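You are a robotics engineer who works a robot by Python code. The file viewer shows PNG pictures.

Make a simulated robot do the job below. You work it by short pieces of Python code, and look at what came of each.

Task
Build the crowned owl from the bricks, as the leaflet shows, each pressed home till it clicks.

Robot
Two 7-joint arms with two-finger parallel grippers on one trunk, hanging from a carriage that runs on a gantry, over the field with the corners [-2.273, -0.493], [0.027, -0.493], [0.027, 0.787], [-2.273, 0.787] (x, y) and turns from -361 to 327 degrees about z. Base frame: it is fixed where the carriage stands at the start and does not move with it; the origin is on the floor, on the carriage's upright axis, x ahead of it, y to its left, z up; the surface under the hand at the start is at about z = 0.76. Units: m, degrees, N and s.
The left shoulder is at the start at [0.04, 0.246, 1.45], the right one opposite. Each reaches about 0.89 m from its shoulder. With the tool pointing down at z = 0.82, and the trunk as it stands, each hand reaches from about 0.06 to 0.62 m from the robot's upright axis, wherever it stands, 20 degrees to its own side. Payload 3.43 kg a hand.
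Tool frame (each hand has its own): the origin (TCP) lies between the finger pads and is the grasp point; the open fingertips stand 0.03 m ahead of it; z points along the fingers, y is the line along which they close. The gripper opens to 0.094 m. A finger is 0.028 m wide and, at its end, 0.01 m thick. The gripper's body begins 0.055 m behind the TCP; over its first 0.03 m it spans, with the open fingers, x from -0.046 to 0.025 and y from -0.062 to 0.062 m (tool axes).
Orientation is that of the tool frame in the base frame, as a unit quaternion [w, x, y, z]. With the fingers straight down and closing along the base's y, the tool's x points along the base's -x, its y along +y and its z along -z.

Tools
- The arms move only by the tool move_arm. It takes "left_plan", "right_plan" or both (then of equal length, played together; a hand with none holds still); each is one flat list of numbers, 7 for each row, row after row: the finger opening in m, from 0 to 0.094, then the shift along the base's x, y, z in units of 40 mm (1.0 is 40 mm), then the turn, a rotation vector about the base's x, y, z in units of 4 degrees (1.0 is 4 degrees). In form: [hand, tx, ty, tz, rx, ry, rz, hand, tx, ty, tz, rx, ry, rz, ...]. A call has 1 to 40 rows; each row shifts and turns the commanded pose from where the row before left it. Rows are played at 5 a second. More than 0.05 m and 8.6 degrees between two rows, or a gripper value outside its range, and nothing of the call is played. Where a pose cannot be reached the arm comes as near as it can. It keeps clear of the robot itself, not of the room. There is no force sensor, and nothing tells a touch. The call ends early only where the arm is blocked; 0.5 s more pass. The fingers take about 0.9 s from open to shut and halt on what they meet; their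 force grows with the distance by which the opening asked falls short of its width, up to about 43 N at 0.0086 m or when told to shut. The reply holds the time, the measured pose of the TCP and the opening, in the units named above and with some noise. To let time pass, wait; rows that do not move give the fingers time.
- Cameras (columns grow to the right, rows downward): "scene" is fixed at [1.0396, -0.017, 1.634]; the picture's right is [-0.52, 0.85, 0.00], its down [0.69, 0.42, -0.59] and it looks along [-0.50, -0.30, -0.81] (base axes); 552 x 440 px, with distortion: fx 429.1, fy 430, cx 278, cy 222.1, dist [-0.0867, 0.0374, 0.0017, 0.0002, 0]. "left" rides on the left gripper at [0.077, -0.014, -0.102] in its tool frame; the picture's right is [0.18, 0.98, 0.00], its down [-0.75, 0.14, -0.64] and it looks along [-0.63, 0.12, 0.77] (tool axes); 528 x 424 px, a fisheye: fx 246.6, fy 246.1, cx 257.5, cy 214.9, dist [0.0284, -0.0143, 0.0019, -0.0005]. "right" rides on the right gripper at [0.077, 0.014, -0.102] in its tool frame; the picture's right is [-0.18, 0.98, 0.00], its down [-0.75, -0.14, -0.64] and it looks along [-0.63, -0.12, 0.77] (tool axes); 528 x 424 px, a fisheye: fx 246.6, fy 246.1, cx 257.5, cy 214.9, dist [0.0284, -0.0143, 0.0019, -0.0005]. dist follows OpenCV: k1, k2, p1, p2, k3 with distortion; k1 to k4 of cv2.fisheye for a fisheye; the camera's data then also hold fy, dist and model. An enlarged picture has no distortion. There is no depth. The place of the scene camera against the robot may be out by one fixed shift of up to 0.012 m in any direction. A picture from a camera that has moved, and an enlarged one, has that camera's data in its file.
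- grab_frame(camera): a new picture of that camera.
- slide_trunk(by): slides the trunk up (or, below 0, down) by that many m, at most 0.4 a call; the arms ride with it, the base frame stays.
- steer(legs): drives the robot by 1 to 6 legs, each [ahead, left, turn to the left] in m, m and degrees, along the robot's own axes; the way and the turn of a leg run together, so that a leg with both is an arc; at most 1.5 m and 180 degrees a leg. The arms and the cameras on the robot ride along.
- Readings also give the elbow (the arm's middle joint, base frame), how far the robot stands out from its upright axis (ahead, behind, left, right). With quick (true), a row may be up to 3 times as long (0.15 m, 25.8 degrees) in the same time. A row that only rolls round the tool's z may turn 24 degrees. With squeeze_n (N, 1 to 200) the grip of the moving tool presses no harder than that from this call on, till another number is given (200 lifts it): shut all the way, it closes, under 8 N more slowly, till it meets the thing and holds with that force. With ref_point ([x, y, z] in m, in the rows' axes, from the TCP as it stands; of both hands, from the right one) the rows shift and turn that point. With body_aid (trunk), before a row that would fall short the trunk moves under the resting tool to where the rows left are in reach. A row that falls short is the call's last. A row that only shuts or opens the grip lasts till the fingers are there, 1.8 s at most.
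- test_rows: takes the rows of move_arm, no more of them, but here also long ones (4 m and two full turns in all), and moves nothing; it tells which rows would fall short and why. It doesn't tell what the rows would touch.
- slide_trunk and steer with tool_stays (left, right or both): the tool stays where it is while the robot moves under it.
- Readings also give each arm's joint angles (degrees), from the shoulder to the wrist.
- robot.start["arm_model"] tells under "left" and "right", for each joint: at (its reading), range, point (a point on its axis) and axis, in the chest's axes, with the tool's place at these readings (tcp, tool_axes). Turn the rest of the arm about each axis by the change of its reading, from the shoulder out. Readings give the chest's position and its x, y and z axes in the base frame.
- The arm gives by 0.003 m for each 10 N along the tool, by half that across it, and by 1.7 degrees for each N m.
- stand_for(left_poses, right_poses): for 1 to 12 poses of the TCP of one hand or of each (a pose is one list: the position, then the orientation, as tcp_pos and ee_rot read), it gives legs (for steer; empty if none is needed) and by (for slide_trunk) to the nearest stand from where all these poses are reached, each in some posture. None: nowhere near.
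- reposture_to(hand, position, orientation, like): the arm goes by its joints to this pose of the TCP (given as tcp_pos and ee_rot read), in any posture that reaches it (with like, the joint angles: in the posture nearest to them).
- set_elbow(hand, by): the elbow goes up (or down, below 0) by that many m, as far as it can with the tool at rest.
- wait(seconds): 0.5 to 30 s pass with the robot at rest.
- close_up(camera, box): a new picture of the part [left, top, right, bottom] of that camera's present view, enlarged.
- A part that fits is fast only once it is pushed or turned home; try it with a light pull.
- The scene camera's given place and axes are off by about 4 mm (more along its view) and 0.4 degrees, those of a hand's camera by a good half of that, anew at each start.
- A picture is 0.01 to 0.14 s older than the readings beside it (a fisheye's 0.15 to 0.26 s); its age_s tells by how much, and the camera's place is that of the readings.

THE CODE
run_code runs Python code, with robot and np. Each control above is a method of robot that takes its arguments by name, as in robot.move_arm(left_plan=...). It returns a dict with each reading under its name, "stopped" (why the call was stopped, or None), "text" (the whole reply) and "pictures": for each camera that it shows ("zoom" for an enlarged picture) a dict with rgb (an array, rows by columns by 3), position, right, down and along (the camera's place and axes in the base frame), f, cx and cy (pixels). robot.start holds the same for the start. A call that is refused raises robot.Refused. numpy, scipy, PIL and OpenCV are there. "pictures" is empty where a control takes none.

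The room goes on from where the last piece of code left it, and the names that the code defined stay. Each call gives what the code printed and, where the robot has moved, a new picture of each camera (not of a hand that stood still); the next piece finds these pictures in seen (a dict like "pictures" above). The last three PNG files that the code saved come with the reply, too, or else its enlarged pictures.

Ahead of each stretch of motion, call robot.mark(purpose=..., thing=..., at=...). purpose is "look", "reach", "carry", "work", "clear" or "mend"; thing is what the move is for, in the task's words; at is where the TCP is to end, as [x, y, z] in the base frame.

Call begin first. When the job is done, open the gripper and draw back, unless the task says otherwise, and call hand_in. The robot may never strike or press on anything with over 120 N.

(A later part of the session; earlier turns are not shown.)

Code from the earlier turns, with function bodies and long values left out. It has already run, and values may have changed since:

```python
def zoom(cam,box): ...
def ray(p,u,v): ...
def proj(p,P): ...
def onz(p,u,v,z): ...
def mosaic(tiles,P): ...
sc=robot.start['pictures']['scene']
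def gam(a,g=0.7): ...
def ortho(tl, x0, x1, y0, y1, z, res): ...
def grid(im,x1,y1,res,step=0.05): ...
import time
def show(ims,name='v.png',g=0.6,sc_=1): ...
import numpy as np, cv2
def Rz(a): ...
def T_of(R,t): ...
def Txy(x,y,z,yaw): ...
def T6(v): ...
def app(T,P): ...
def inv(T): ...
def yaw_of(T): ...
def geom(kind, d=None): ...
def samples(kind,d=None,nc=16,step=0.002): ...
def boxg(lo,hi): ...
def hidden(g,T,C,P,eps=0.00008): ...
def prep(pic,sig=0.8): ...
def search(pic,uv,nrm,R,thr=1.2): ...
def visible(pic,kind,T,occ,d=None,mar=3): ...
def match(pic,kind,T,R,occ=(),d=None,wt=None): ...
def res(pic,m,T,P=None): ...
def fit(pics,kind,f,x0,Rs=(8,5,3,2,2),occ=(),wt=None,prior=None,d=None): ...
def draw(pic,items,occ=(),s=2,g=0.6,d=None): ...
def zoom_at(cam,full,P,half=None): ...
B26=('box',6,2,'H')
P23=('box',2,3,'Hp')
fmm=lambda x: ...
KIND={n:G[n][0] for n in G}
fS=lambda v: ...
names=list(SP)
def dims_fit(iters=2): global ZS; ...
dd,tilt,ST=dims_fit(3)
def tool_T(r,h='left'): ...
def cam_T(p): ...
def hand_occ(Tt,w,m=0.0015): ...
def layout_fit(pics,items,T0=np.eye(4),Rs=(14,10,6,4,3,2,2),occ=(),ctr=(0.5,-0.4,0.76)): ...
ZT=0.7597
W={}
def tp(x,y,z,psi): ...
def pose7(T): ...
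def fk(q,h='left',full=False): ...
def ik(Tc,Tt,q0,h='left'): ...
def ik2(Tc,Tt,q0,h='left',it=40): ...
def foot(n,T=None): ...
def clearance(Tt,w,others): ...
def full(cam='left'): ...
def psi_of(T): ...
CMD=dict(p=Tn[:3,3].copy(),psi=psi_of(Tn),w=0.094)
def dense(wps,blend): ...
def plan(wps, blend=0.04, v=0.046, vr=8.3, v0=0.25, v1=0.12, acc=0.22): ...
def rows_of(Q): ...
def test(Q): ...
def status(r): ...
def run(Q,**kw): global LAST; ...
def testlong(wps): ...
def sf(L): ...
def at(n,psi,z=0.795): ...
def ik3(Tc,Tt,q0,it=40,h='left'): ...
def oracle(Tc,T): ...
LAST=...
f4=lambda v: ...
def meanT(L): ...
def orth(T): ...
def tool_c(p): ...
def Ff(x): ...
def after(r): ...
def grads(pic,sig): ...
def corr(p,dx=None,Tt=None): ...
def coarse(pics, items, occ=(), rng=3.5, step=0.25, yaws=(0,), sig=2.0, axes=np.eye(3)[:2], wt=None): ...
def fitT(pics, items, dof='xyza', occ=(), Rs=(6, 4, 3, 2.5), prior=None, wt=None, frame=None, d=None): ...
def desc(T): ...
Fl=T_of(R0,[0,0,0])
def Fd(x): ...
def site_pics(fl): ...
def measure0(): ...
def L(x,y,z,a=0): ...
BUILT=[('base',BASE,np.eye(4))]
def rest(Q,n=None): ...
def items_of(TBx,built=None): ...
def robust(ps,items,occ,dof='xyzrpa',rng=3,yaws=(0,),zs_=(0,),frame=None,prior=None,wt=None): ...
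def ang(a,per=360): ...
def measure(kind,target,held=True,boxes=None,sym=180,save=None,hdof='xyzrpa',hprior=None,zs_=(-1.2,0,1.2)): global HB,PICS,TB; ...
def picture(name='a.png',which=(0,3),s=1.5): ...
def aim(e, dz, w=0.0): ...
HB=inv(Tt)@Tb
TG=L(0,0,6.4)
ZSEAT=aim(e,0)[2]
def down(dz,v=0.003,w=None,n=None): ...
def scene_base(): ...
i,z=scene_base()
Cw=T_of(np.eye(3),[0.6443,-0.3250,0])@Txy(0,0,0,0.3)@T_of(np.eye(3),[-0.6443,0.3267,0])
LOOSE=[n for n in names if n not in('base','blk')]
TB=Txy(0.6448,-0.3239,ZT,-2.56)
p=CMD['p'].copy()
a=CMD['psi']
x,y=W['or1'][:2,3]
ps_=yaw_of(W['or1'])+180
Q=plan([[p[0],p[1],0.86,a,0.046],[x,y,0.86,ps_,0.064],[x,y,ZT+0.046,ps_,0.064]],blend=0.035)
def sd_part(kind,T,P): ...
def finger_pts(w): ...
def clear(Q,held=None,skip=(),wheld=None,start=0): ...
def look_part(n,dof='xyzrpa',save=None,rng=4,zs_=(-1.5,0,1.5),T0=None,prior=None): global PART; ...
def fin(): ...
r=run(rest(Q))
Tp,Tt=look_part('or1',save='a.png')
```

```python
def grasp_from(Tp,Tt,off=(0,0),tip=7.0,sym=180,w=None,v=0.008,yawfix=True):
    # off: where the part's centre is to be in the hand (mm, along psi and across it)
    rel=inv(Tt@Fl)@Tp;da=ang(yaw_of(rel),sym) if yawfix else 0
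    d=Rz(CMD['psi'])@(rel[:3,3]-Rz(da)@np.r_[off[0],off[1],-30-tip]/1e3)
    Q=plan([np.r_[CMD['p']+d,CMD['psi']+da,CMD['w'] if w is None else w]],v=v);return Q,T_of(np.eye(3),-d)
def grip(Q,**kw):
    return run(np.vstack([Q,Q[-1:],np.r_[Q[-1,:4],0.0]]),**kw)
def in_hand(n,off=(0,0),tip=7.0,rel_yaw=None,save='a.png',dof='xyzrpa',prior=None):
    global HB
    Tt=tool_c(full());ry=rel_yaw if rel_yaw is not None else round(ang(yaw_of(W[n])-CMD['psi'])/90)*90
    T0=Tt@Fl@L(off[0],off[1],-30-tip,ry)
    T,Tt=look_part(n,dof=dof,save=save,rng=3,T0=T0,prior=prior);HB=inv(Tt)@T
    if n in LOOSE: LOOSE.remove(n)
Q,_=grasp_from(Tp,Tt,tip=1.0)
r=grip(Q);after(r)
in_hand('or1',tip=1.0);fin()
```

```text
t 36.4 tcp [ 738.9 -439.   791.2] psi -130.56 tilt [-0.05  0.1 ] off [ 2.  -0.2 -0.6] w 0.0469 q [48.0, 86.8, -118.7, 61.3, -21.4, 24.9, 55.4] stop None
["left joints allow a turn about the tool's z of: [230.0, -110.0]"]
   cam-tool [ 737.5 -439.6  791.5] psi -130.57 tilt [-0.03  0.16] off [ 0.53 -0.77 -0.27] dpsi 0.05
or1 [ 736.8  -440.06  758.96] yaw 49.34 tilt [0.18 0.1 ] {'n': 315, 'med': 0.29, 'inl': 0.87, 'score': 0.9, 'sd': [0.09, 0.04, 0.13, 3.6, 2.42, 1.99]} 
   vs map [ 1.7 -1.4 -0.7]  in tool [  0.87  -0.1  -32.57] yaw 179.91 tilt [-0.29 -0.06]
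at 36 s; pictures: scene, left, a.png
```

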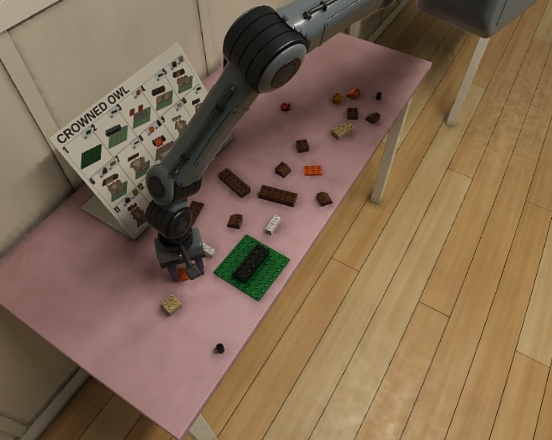

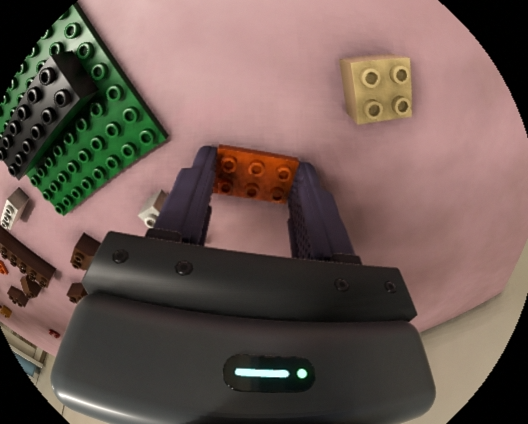

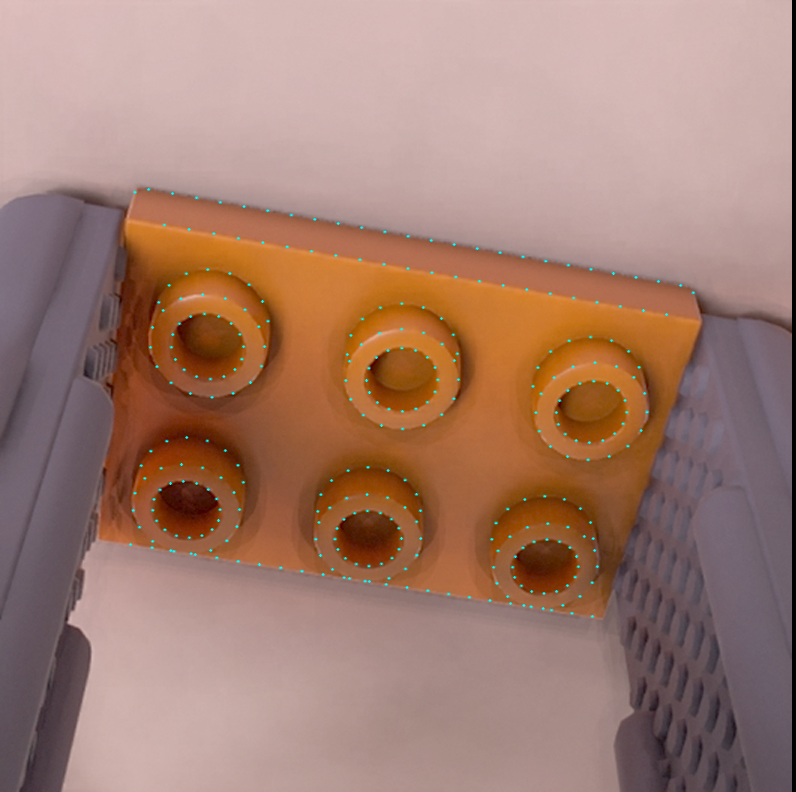

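```python
ZC=0.7592
TBC=Txy(0.6446,-0.3241,ZC,-2.56)     # base plate in commanded coordinates
def seat(target,dz,psi0=177,dxy=(0,0),sym=180):
    T=TBC@T_of(np.eye(3),np.r_[dxy,dz]/1e3)@target
    ry=yaw_of(Fl@HB);psi=yaw_of(T)-ry;psi=psi0+ang(psi-psi0,sym)
    p=T[:3,3]-(tp(0,0,0,psi)@HB)[:3,3];return np.r_[p,psi,0.0]
def plan(wps,blend=0.04,v=0.046,vr=8.3,v0=0.25,vend=0.002,acc=0.22):
    Q=dense([np.r_[CMD['p'],CMD['psi'],CMD['w']]]+list(wps),blend);d=np.diff(Q,axis=0)
    s=np.r_[0,np.cumsum(np.maximum(np.linalg.norm(d[:,:3],axis=1)/v,abs(d[:,3])/vr)+1e-9)]
    u=np.linspace(0,s[-1],4000);rem=s[-1]-u;v1=min(1,vend/v)
    sp=np.minimum(1,np.minimum(np.sqrt(v0**2*0.5+2*acc*1.5*u),np.minimum(np.sqrt(v1**2+2*acc*rem),v1+0.7*rem)))
    t=np.r_[0,np.cumsum(np.diff(u)/((sp[1:]+sp[:-1])/2))];n=max(1,int(np.ceil(t[-1])))
    uu=np.interp(np.linspace(0,t[-1],n+1)[1:],t,u)
    return np.stack([np.interp(uu,s,Q[:,k]) for k in range(5)],1)
def carry(kind,target,dz=7.5,zc=None,psi0=177,dxy=(0,0),sym=180,blend=0.035,lift=None):
    q=seat(target,dz,psi0,dxy,sym);top=max((T[2,3]+geom(k)['H']+0.0045) for n,k,T in BUILT)+ZC
    hz=-(Fl@HB)[2,3]
    zc=zc or max(top+hz+0.025,q[2]+0.03,0.85)
    Q=plan([np.r_[CMD['p'][:2],lift or min(zc,0.87),CMD['psi'],0],np.r_[q[:2],zc,q[3],0],q],blend=blend)
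    clear(Q,held=kind);return Q
TG=L(32,8,25.6)
robot.mark(purpose='carry',thing='orange 2x3 plate',at=seat(TG,0)[:3].tolist())
Q=carry(P23,TG);print(Q.round(4)[:,:4])
if 'every row' in test(Q):
    r=run(rest(Q,2));after(r);TB=TBC.copy()
    e=measure(P23,TG,save='a.png');fin()
```

```text
clear [(4.1, 'h', 'blk', 12.0), (6.4, 'f', 'blk', 12.0), (22.0, 'f', 'base', 0.2), (22.3, 'h', 'base', 12.0), (24.1, 'f', 'w1', 0.0)]
[[  0.7369  -0.4388   0.8069 229.374 ]
 [  0.7358  -0.4365   0.8362 228.376 ]
 [  0.7272  -0.4188   0.8534 220.7992]
 [  0.7179  -0.3998   0.8549 212.7077]
 [  0.7087  -0.3809   0.8549 204.6162]
 [  0.6995  -0.362    0.8549 196.5248]
 [  0.6908  -0.3443   0.8547 188.9133]
 [  0.684   -0.3304   0.8513 182.9803]
 [  0.6796  -0.3213   0.8431 179.1018]
 [  0.678   -0.3181   0.8332 177.6928]
 [  0.6778  -0.3177   0.8277 177.5291]
 [  0.6778  -0.3177   0.8249 177.5291]]
12 rows: every row is in reach
t 39.3 tcp [ 677.4 -316.8  823.4] psi 177.71 tilt [-0.23 -0.11] off [-0.4  0.9 -1.5] w 0.0469 q [46.1, 105.8, -121.5, 91.5, -15.5, 9.6, 0.3] stop None
["left joints allow a turn about the tool's z of: [180.0, -220.0]"]
   cam-tool [ 678.5 -317.   825.6] psi 177.79 tilt [-0.14 -0.14] off [0.68 0.72 0.75] dpsi 0.26
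held [  0.85  -0.14 -32.38] yaw 179.82 tilt [-0.66  0.19] {'n': 469, 'med': 0.42, 'inl': 0.88, 'score': 0.89}
base [ 645.66 -323.86  760.05] yaw -2.57 tilt [0.05 0.02] {'n': 2023, 'med': 0.29, 'inl': 0.87, 'score': 0.85}
ERR xyz [-0.49  0.4   7.61] yaw 0.18 tilt [ 0.73 -0.07]  tool [ 678.48 -316.96  825.61] cmd [ 677.79 -317.67  824.87]
at 39 s; pictures: scene, left, a.png
```

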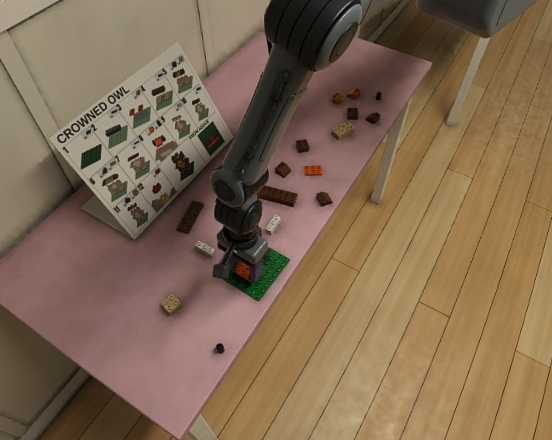

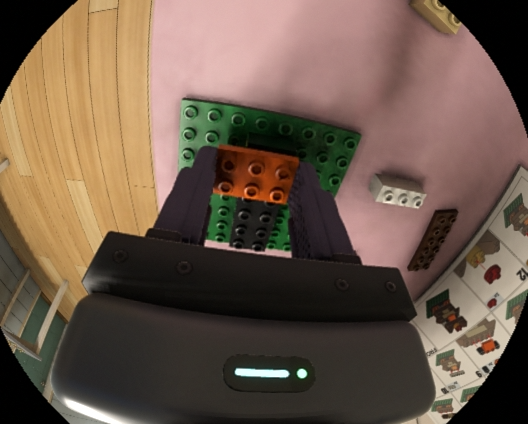

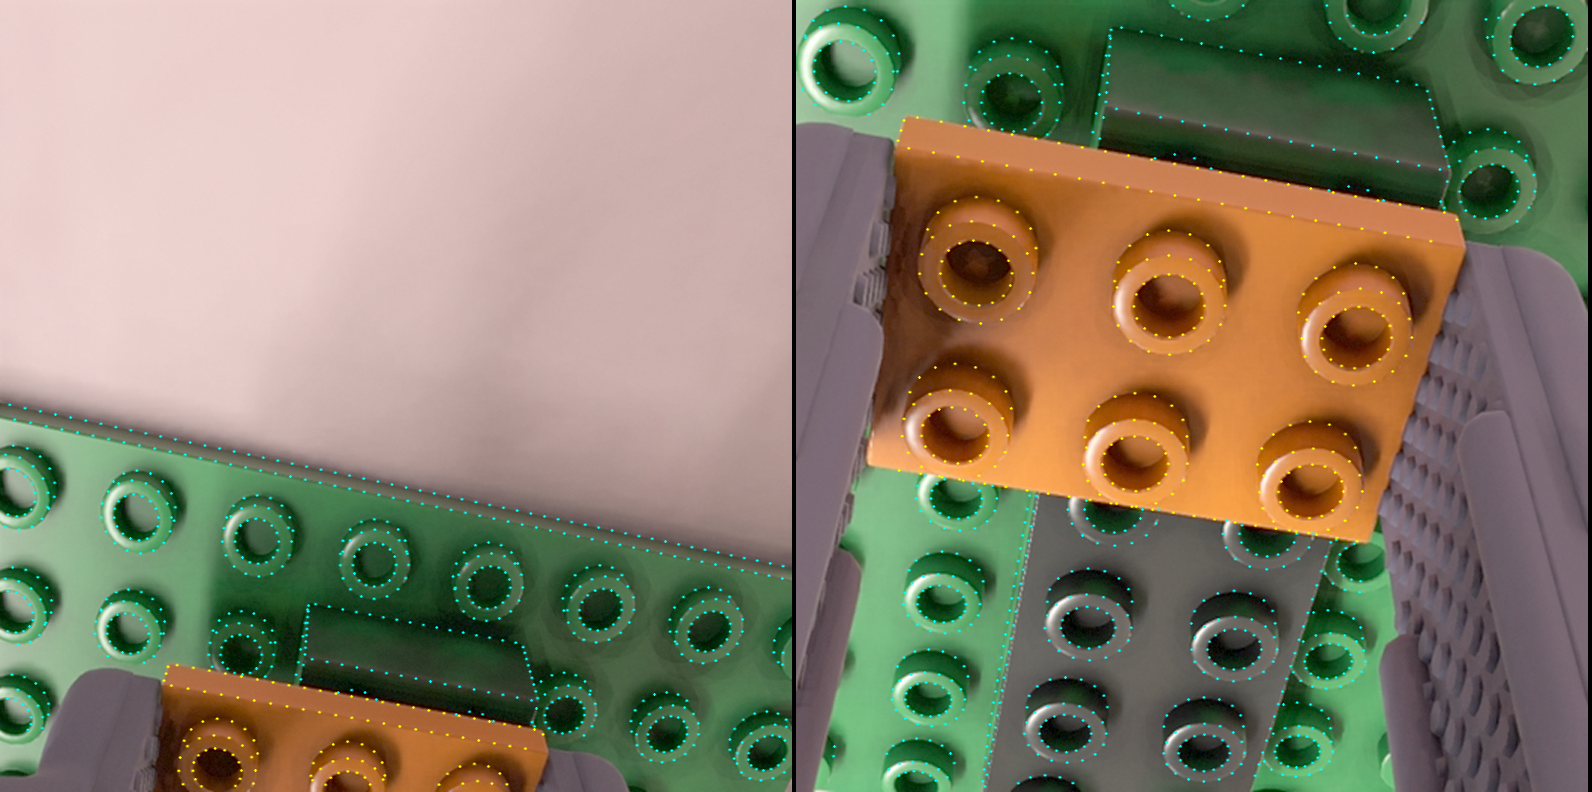

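```python
def press(e,over,gain=1.0,ygain=0.6,v=0.004,via=5.3):
    global ZSEAT
    e2=np.array(e,float);e2[:2]*=gain;e2[3]*=ygain;ZSEAT=aim(e2,0)[2]
    q1=aim(e2,min(via,e2[2]));n=max(1,int(np.ceil(np.linalg.norm(q1[:3]-CMD['p'])/0.003)));q0=np.r_[CMD['p'],CMD['psi'],0]
    A=[q0+(q1-q0)*(i+1)/n for i in range(n)]
    zs=[min(via,e2[2])-1.3];zs.append(zs[-1]-2)
    m=int(np.ceil((zs[-1]+over)/(v*1e3)));zs+=list(np.linspace(zs[-1],-over,m+1)[1:])
    return run(rest(np.array(A+[aim(e2,z) for z in zs]),2))
robot.mark(purpose='work',thing='orange 2x3 plate',at=aim(e,0)[:3].tolist())
r=press(e,6.0);after(r)
e=measure(P23,TG,save='a.png');fin()
```

```text
t 40.8 tcp [ 679.4 -318.8  821.2] psi 177.48 tilt [-0.23 -0.11] off [ 1.1 -0.7  9.9] w 0.0469 q [45.9, 104.9, -121.9, 90.8, -14.9, 9.8, 0.5] stop None
["left joints allow a turn about the tool's z of: [180.0, -220.0]"]
   cam-tool [ 679.6 -317.9  821.2] psi 177.53 tilt [-0.13 -0.12] off [1.37 0.23 9.95] dpsi 0.11
held [  0.79  -0.16 -32.29] yaw 179.78 tilt [-0.59  0.27] {'n': 464, 'med': 0.42, 'inl': 0.88, 'score': 0.9}
base [ 645.97 -323.48  759.11] yaw -2.47 tilt [0.05 0.16] {'n': 1906, 'med': 0.32, 'inl': 0.87, 'score': 0.84}
ERR xyz [ 0.5  -0.94  4.25] yaw -0.21 tilt [ 0.67 -0.31]  tool [ 679.63 -317.87  821.2 ] cmd [ 678.26 -318.1   811.25]
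at 41 s; pictures: scene, left, a.png
```

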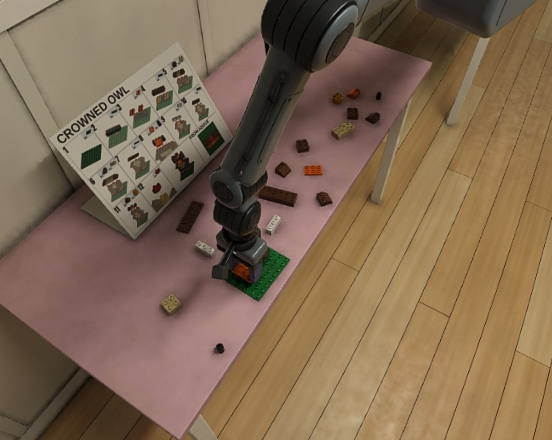

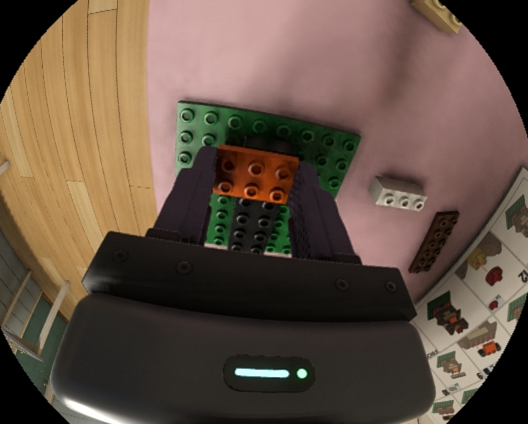

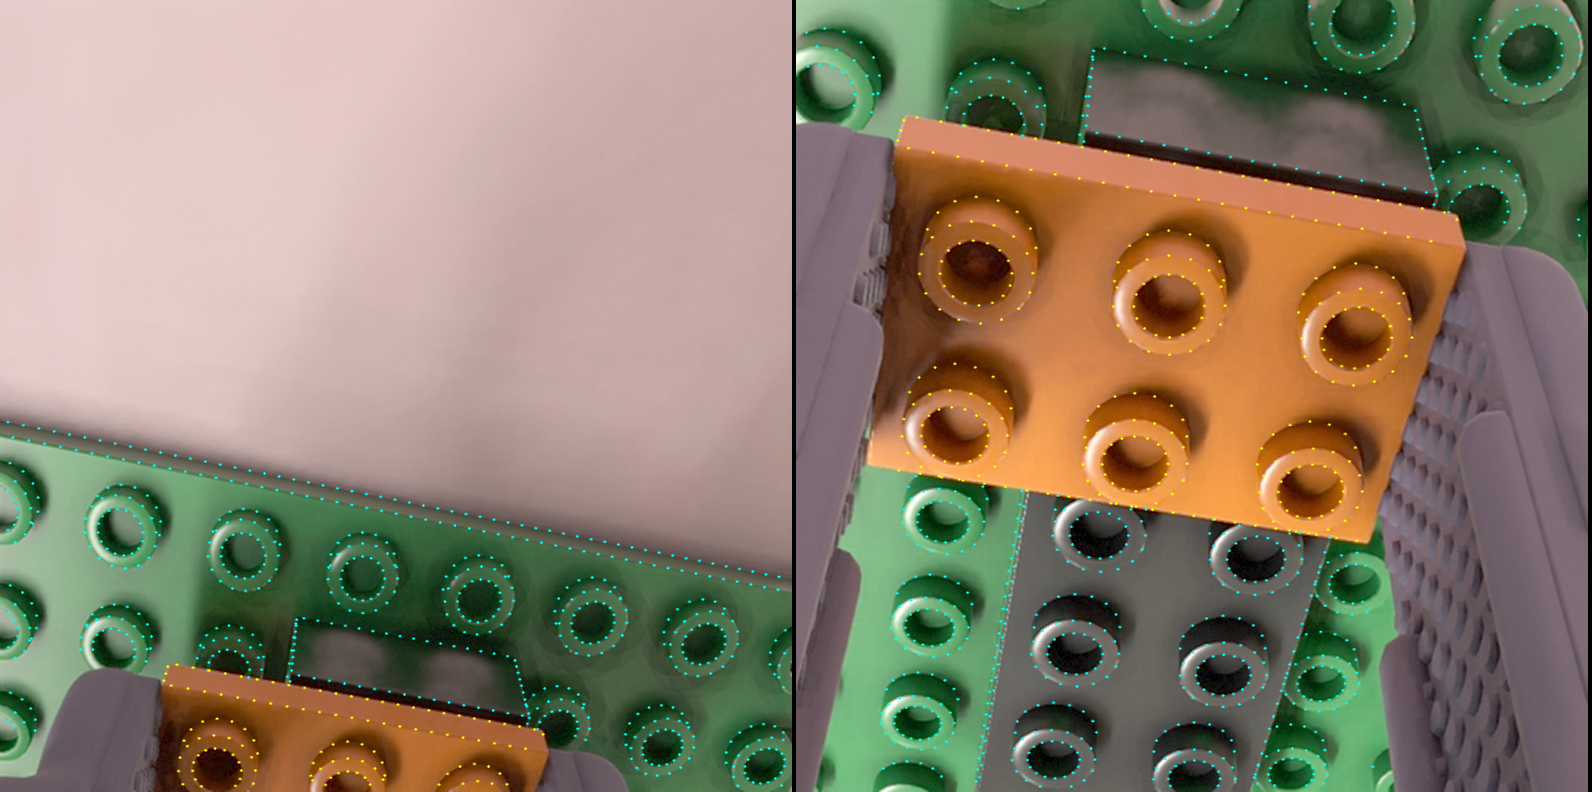

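```python
robot.mark(purpose='mend',thing='orange 2x3 plate',at=[0.6778,-0.3172,ZSEAT+0.005])
q1=np.r_[CMD['p'][:2],ZSEAT+0.0048,CMD['psi'],0]
q2=aim(e*[1,1,1,0],0);q2[2]=ZSEAT+0.0052
q0=np.r_[CMD['p'],CMD['psi'],0]
r=run(rest(np.array([(q0+q1)/2,q1,q2]),4));after(r)
e=measure(P23,TG,save='a.png');fin()
```

```text
t 42.3 tcp [ 678.4 -318.7  823.4] psi 177.36 tilt [-0.12 -0.11] off [ 0.6 -1.6  0.9] w 0.0469 q [45.6, 105.5, -121.3, 91.4, -15.2, 9.6, 0.1] stop None
["left joints allow a turn about the tool's z of: [180.0, -220.0]"]
   cam-tool [ 678.8 -318.4  823. ] psi 177.32 tilt [-0.11 -0.16] off [ 1.03 -1.22  0.53] dpsi -0.09
held [  0.8   -0.15 -32.31] yaw 179.80 tilt [-0.6   0.24] {'n': 463, 'med': 0.4, 'inl': 0.88, 'score': 0.9}
base [ 646.14 -324.89  758.77] yaw -2.53 tilt [0.07 0.06] {'n': 1999, 'med': 0.32, 'inl': 0.87, 'score': 0.85}
ERR xyz [-0.53 -0.    6.35] yaw -0.34 tilt [ 0.64 -0.14]  tool [ 678.84 -318.36  822.98] cmd [ 677.81 -317.14  822.45]
at 42 s; pictures: scene, a.png
```

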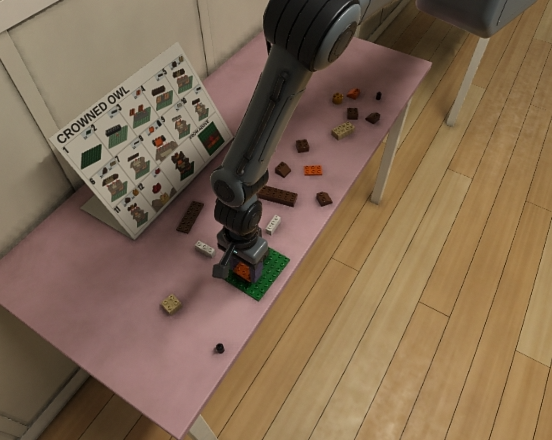

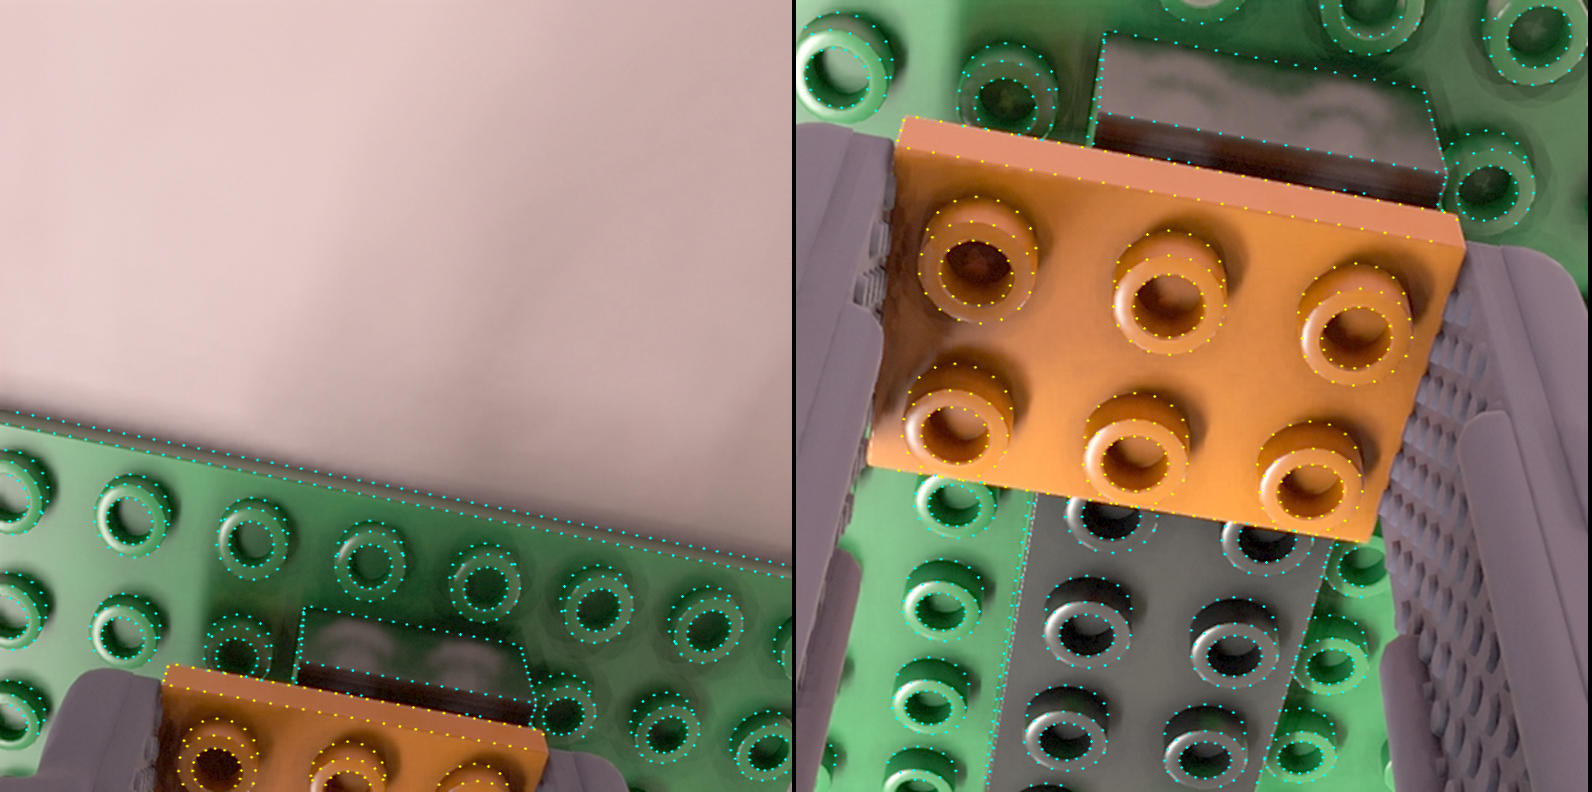

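```python
def setdown(e,dz=2.6,gain=0.7,ygain=0.4,zseat=None,n=3):
    global ZSEAT
    e2=np.array(e,float);e2[:2]*=gain;e2[3]*=ygain;q=aim(e2,0);ZSEAT=q[2] if zseat is None else zseat
    z0=(CMD['p'][2]-ZSEAT)*1e3;q0=np.r_[CMD['p'],CMD['psi'],0];A=[]
    at_=lambda z:np.r_[q[:2],ZSEAT+z/1e3,q[3],0]
    z1=min(z0,5.6);q1=at_(z1);m=max(1,int(np.ceil(np.linalg.norm(q1[:3]-q0[:3])/0.002)))
    A=[q0+(q1-q0)*(i+1)/m for i in range(m)]
    m=max(1,int(np.ceil((z1-dz)/1.2)));A+=[at_(z) for z in np.linspace(z1,dz,m+1)[1:]]
    return run(rest(np.array(A),n))
robot.mark(purpose='work',thing='orange 2x3 plate',at=[0.678,-0.3172,ZSEAT])
r=setdown(e,gain=0.5,zseat=ZSEAT);after(r)
e=measure(P23,TG,save='a.png');fin()
```

```text
t 43.8 tcp [ 678.8 -318.3  821.6] psi 177.36 tilt [-0.12 -0.11] off [ 0.7 -1.1  1.7] w 0.0469 q [45.7, 105.0, -121.8, 91.0, -14.7, 9.6, 0.4] stop None
["left joints allow a turn about the tool's z of: [180.0, -220.0]"]
   cam-tool [ 679.  -316.3  820.4] psi 177.34 tilt [ 0.05 -0.14] off [0.94 0.81 0.51] dpsi -0.22
held [  0.85  -0.13 -32.38] yaw 179.82 tilt [-0.63  0.18] {'n': 468, 'med': 0.43, 'inl': 0.88, 'score': 0.88}
base [ 645.95 -322.9   758.89] yaw -2.58 tilt [-0.07  0.04] {'n': 1899, 'med': 0.31, 'inl': 0.89, 'score': 0.85}
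ERR xyz [-0.05  0.08  3.46] yaw -0.27 tilt [ 0.65 -0.09]  tool [ 679.01 -316.34  820.36] cmd [ 678.07 -317.15  819.85]
at 44 s; pictures: scene, a.png
```

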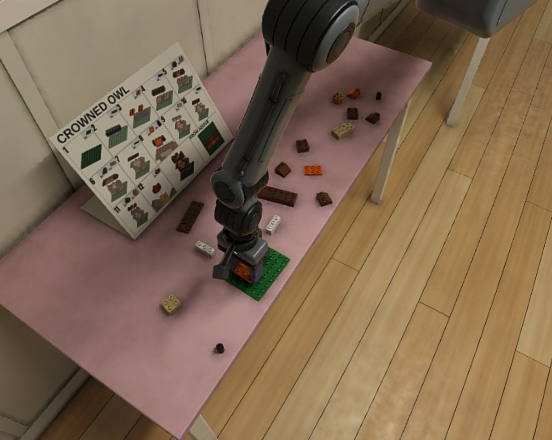

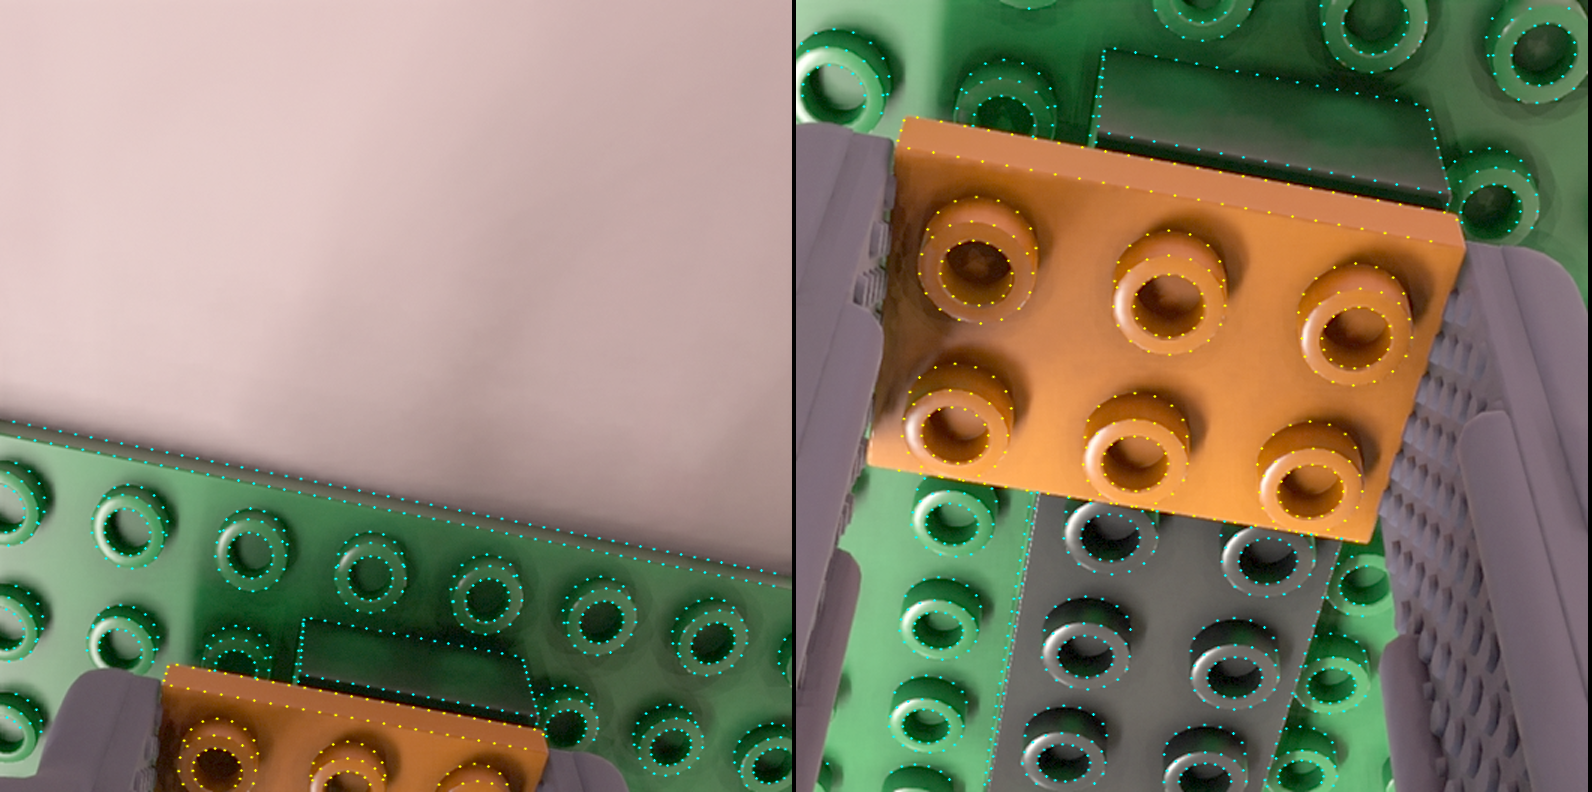

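```python
def push(over,v=3.5,n=2):
    z0=(CMD['p'][2]-ZSEAT)*1e3;m=max(1,int(np.ceil(abs(z0+over)/v)))
    return run(rest(np.array([np.r_[CMD['p'][:2],ZSEAT+z/1e3,CMD['psi'],CMD['w']] for z in np.linspace(z0,-over,m+1)[1:]]),n))
r=push(7.0,n=3);after(r)
e=measure(P23,TG,save='a.png',zs_=(-2,0,2));fin()
```

```text
t 45.1 tcp [ 678.6 -317.   817.8] psi 177.36 tilt [-0.12 -0.23] off [0.5 0.2 7.5] w 0.0469 q [45.5, 104.2, -122.5, 90.5, -13.8, 9.6, 0.8] stop None
["left joints allow a turn about the tool's z of: [180.0, -220.0]"]
   cam-tool [ 679.  -317.3  817.4] psi 177.36 tilt [-0.15 -0.18] off [ 0.9  -0.19  7.18] dpsi -0.20
held [  0.89  -0.13 -32.42] yaw 179.80 tilt [-0.67  0.18] {'n': 463, 'med': 0.39, 'inl': 0.89, 'score': 0.88}
base [ 645.68 -323.9   759.48] yaw -2.58 tilt [0.08 0.04] {'n': 1797, 'med': 0.31, 'inl': 0.9, 'score': 0.83}
ERR xyz [-0.04  0.06 -0.01] yaw -0.27 tilt [ 0.74 -0.03]  tool [ 678.97 -317.35  817.44] cmd [ 678.07 -317.15  810.25]
at 45 s; pictures: scene, left, a.png
```

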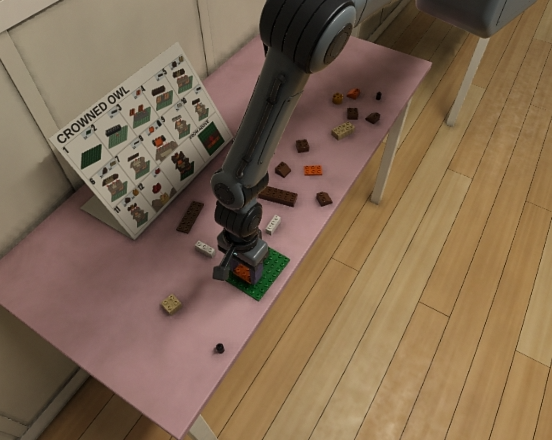

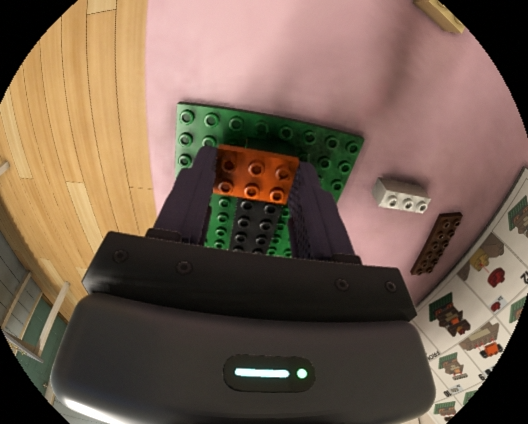

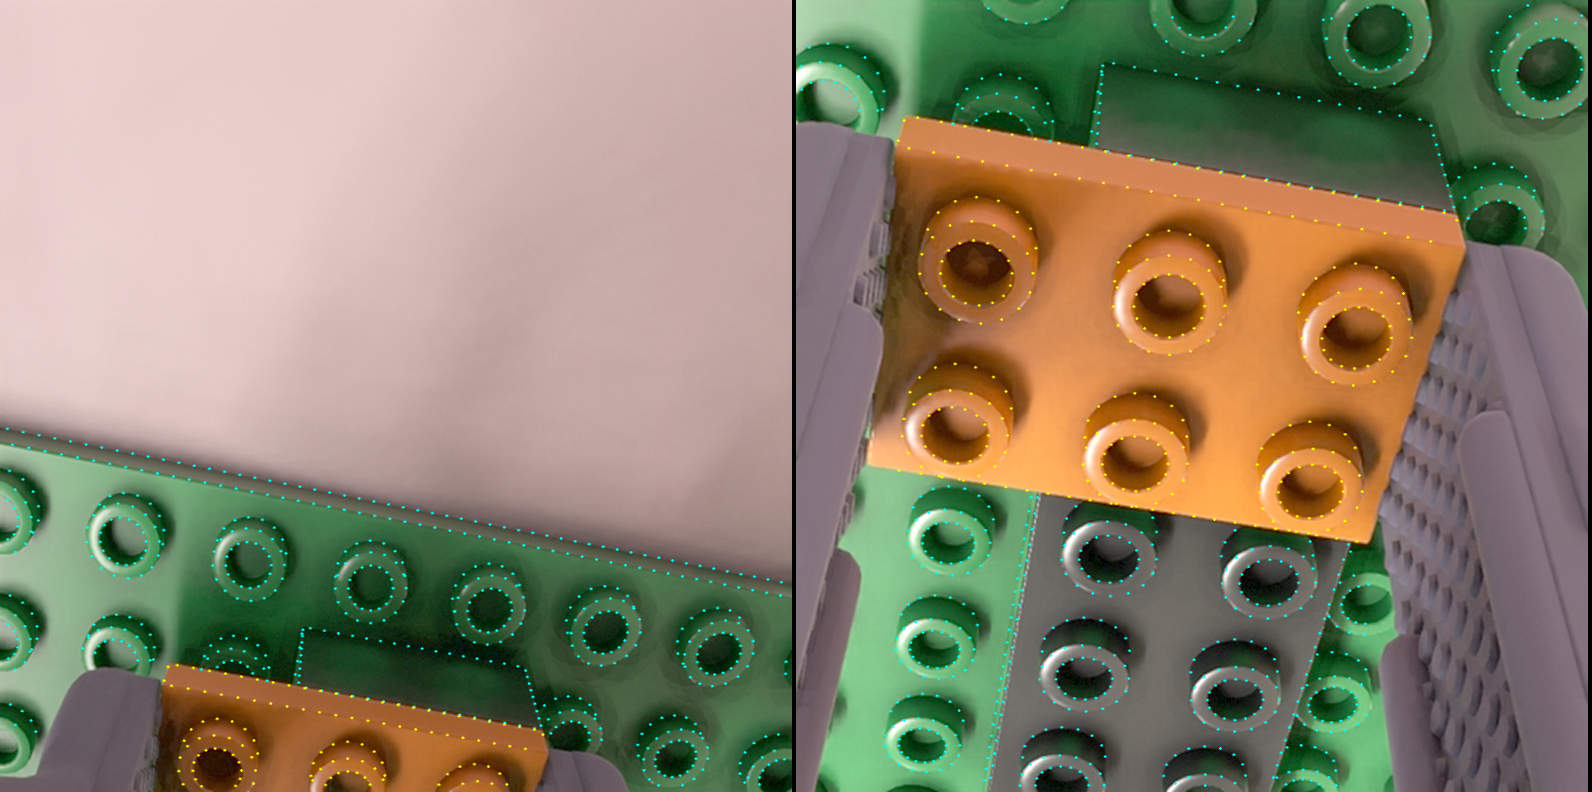

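```python
def commit(n,target):
    global TBC,TB
    BUILT.append((n,KIND[n],target))
    T=tp(*CMD['p'][:2],ZSEAT,CMD['psi'])@HB;yw=yaw_of(TB)
    c=T[:3,3]-Rz(yw)@target[:3,3];TBC=Txy(c[0],c[1],ZC,yw);TB=TBC.copy();print('base in cmd',(c*1e3).round(2),round(yw,2))
def release(wopen,thing):
    robot.mark(purpose='clear',thing=thing,at=[*map(float,CMD['p'][:2]),float(ZSEAT+0.05)])
    p=CMD['p'];a=CMD['psi'];zm=(p[2]+ZSEAT)/2;z=ZSEAT-0.0005
    return run([[p[0],p[1],zm,a,0],[p[0],p[1],z,a,0],[p[0],p[1],z,a,wopen]])
def top_z(): return max((T[2,3]+geom(k)['H']+0.0045) for n,k,T in BUILT)+ZC
def reach(n,psi0,off=(0,0),tip=7.0,hover=0,wopen=None,sym=180,zc=None,blend=0.035,vend=0.003):
    psi=psi0+ang(yaw_of(W[n])-psi0,sym) if sym else psi0
    c=W[n][:3,3]-Rz(psi)@np.r_[off,0]/1e3;z=ZC+0.03+(tip+hover)/1e3
    w=wopen or LAST['left_grip_width'];zc=zc or max(top_z()+0.03+0.025,0.85)
    Q=plan([np.r_[CMD['p'][:2],zc,CMD['psi'],CMD['w']],[c[0],c[1],min(zc,0.87),psi,w],[c[0],c[1],z,psi,w]],blend=blend,vend=vend)
    clear(Q,start=1.5);return Q
commit('or1',TG)
r=release(0.060,'orange 2x3 plate')
Q=reach('or2',213,tip=1.3,hover=12,wopen=0.064)
robot.mark(purpose='reach',thing='orange 2x3 plate',at=Q[-1,:3].tolist())
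if 'every row' in test(Q):
    r=run(rest(Q,2));after(r)
    Tp,Tt=look_part('or2',save='a.png');fin()
```

```text
base in cmd [ 644.86 -323.53  759.23] -2.58
t 46.4 tcp [ 677.4 -317.3  816.6] psi 177.71 tilt [-0.   -0.23] off [-0.7 -0.1 -0.2] w 0.06 q [45.4, 104.5, -122.4, 90.9, -13.7, 9.3, 1.1] stop None
["left joints allow a turn about the tool's z of: [180.0, -220.0]"]
clear [(11.0, 'f', 'or2', 13.9), (16.6, 'f', 'or1', 1.5), (17.7, 'f', 'sl3', 12.9), (23.7, 'f', 'blk', 1.5), (37.4, 'f', 'brA', 6.9)]
14 rows: every row is in reach
t 49.7 tcp [ 309.2 -348.4  803.5] psi -146.76 tilt [ 0.14 -0.08] off [ 0.9 -0.4  1. ] w 0.064 q [49.3, 77.2, -113.8, 128.6, -35.8, -41.9, 78.4] stop None
["left joints allow a turn about the tool's z of: [250.0, -90.0]"]
   cam-tool [ 308.4 -346.4  804.1] psi -146.52 tilt [-0.01 -0.1 ] off [0.16 1.59 1.6 ] dpsi 0.22
or2 [ 308.54 -345.99  759.75] yaw 33.32 tilt [0.3  0.38] {'n': 353, 'med': 0.4, 'inl': 0.95, 'score': 0.95, 'sd': [0.07, 0.03, 0.11, 2.86, 2.43, 1.41]} 
   vs map [0.3 2.  0.1]  in tool [ -0.39  -0.37 -44.34] yaw 179.84 tilt [-0.4  -0.08]
at 50 s; pictures: scene, left, a.png
```

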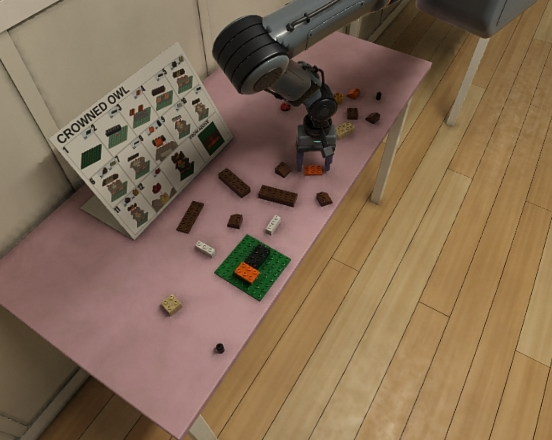

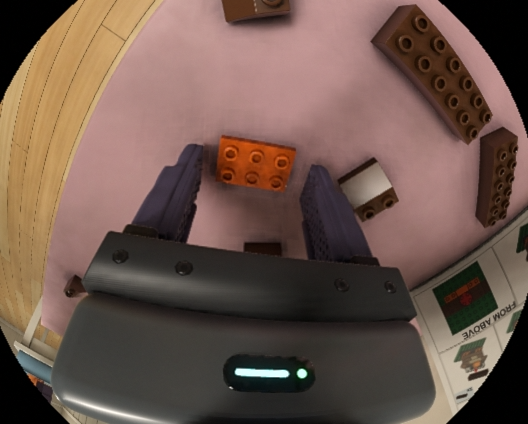

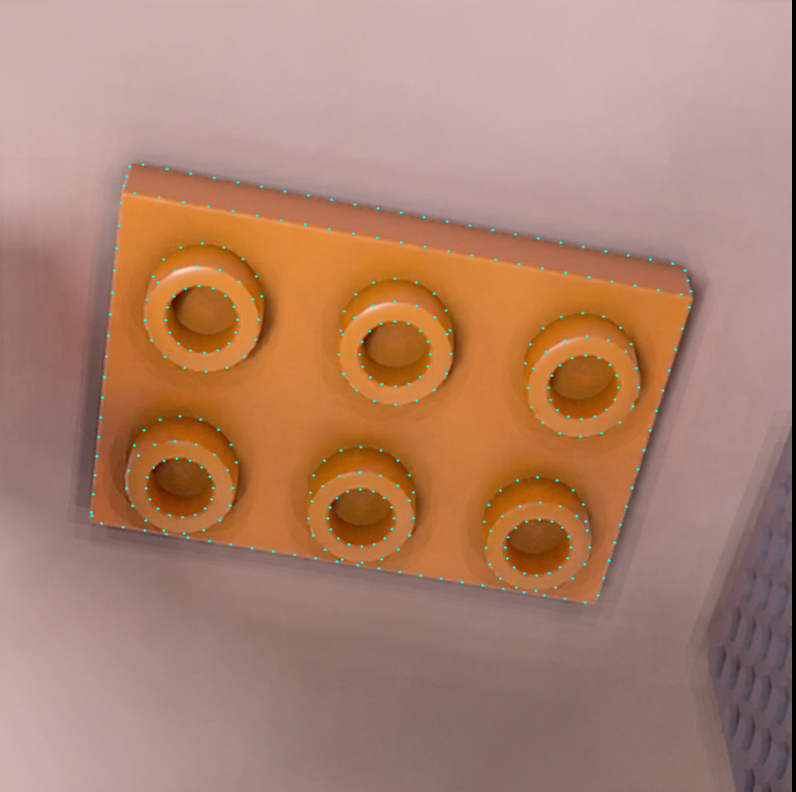

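```python
Q,_=grasp_from(Tp,Tt,tip=1.5)
r=grip(Q);after(r)
in_hand('or2',tip=1.5,save=None)
TG=L(-32,8,25.6)
robot.mark(purpose='carry',thing='orange 2x3 plate',at=seat(TG,0)[:3].tolist())
Q=carry(P23,TG,dz=7.0)
if abs(LAST['left_grip_width']-0.047)<0.002 and 'every row' in test(Q):
    r=run(rest(Q,5));after(r);TB=TBC.copy()
    e=measure(P23,TG,save='a.png');fin()
```

```text
t 52.1 tcp [ 308.4 -347.6  790.3] psi -146.65 tilt [ 0.14 -0.08] off [ 0.  -0.1  0.6] w 0.0466 q [47.8, 75.5, -114.2, 126.3, -33.2, -41.9, 77.0] stop None
["left joints allow a turn about the tool's z of: [250.0, -90.0]"]
   cam-tool [ 307.5 -346.   790.5] psi -146.60 tilt [ 0.12 -0.11] off [-0.92  1.53  0.83] dpsi 0.30
or2 [ 307.61 -345.9   759.56] yaw 33.24 tilt [0.52 0.57] {'n': 320, 'med': 0.37, 'inl': 0.9, 'score': 0.92, 'sd': [0.08, 0.04, 0.12, 3.71, 2.25, 2.0]} 
   vs map [-0.7  2.1 -0.1]  in tool [ -0.15  -0.07 -30.93] yaw 179.84 tilt [-0.78 -0.04]
clear [(4.1, 'h', 'blk', 13.0), (4.8, 'f', 'blk', 13.0), (22.2, 'h', 'base', 13.0), (22.6, 'f', 'sl3', 0.0), (23.1, 'f', 'base', 13.0)]
13 rows: every row is in reach
t 55.8 tcp [ 615.1 -313.8  825. ] psi 177.94 tilt [ 0.11 -0.35] off [2.  0.4 2.3] w 0.0466 q [47.8, 108.1, -121.1, 103.3, -17.5, -0.8, 2.1] stop None
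["left joints allow a turn about the tool's z of: [180.0, -200.0]"]
   cam-tool [ 614.2 -315.1  824.4] psi 177.96 tilt [ 0.04 -0.24] off [ 1.12 -0.91  1.66] dpsi 0.39
held [ -0.28  -0.09 -30.89] yaw 179.75 tilt [-0.29  0.14] {'n': 483, 'med': 0.38, 'inl': 0.9, 'score': 0.9}
base [ 643.65 -322.4   759.29] yaw -2.25 tilt [ 0.17 -0.01] {'n': 3023, 'med': 0.37, 'inl': 0.85, 'score': 0.84}
ERR xyz [ 2.52 -1.87  8.52] yaw -0.03 tilt [0.07 0.1 ]  tool [ 614.23 -315.07  824.39] cmd [ 613.1  -314.16  822.73]
at 56 s; pictures: scene, left, a.png
```

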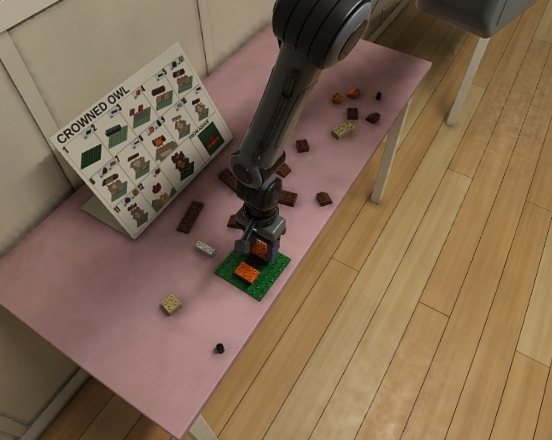

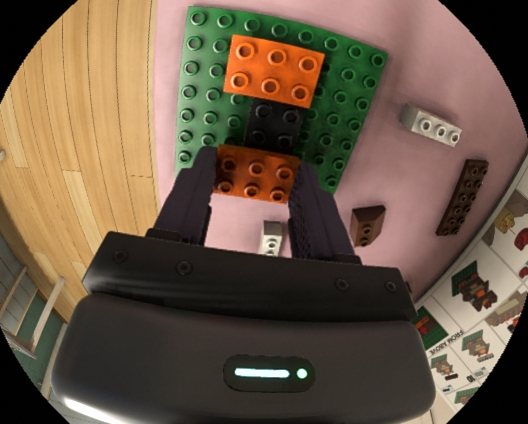

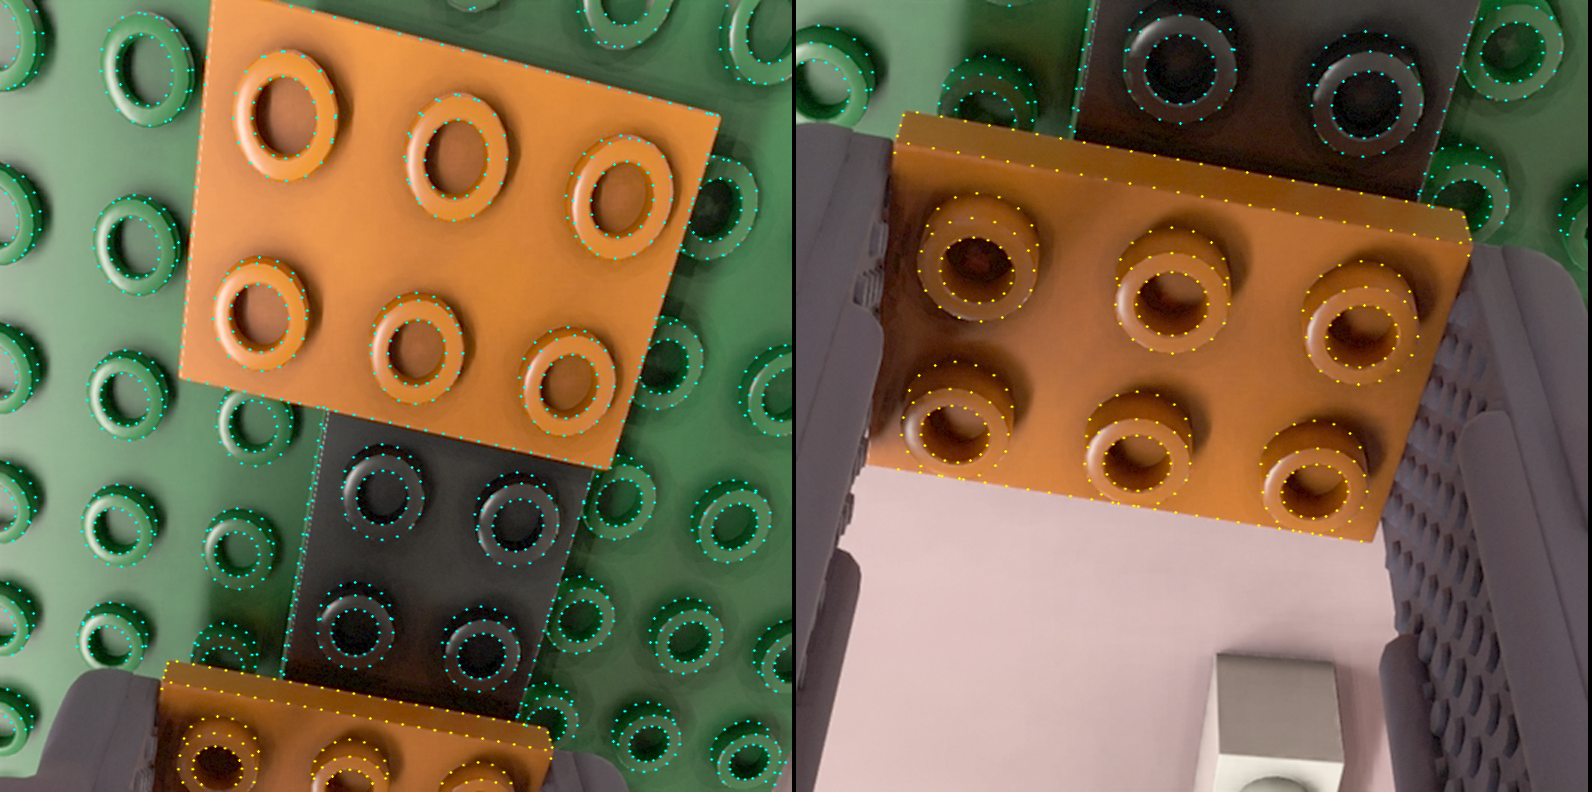

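```python
def nudge(e,dz=5.6,gain=0.8,ygain=0.6,n=4):
    e2=np.array(e,float);e2[:2]*=gain;e2[3]*=ygain;q=aim(e2,dz);q0=np.r_[CMD['p'],CMD['psi'],0]
    m=max(2,int(np.ceil(np.linalg.norm(q[:3]-q0[:3])/0.002)))
    return run(rest(np.array([q0+(q-q0)*(i+1)/m for i in range(m)]),n))
r=nudge(e);after(r)
e=measure(P23,TG,save='a.png');fin()
```

```text
t 57.1 tcp [ 612.4 -313.4  822. ] psi 177.94 tilt [ 0.11 -0.35] off [ 1.3 -0.8  2.2] w 0.0466 q [47.7, 107.6, -121.6, 103.5, -16.8, -1.2, 2.3] stop None
["left joints allow a turn about the tool's z of: [180.0, -200.0]"]
   cam-tool [ 611.2 -313.4  821.1] psi 177.90 tilt [ 0.01 -0.3 ] off [ 0.02 -0.81  1.33] dpsi 0.31
held [ -0.3   -0.1  -30.86] yaw 179.73 tilt [-0.28  0.19] {'n': 484, 'med': 0.38, 'inl': 0.89, 'score': 0.91}
base [ 643.47 -322.17  759.17] yaw -2.31 tilt [0.19 0.05] {'n': 2905, 'med': 0.38, 'inl': 0.85, 'score': 0.87}
ERR xyz [-0.41 -0.62  5.41] yaw -0.06 tilt [0.07 0.05]  tool [ 611.16 -313.4   821.14] cmd [ 611.15 -312.59  819.81]
at 57 s; pictures: scene, left, a.png
```

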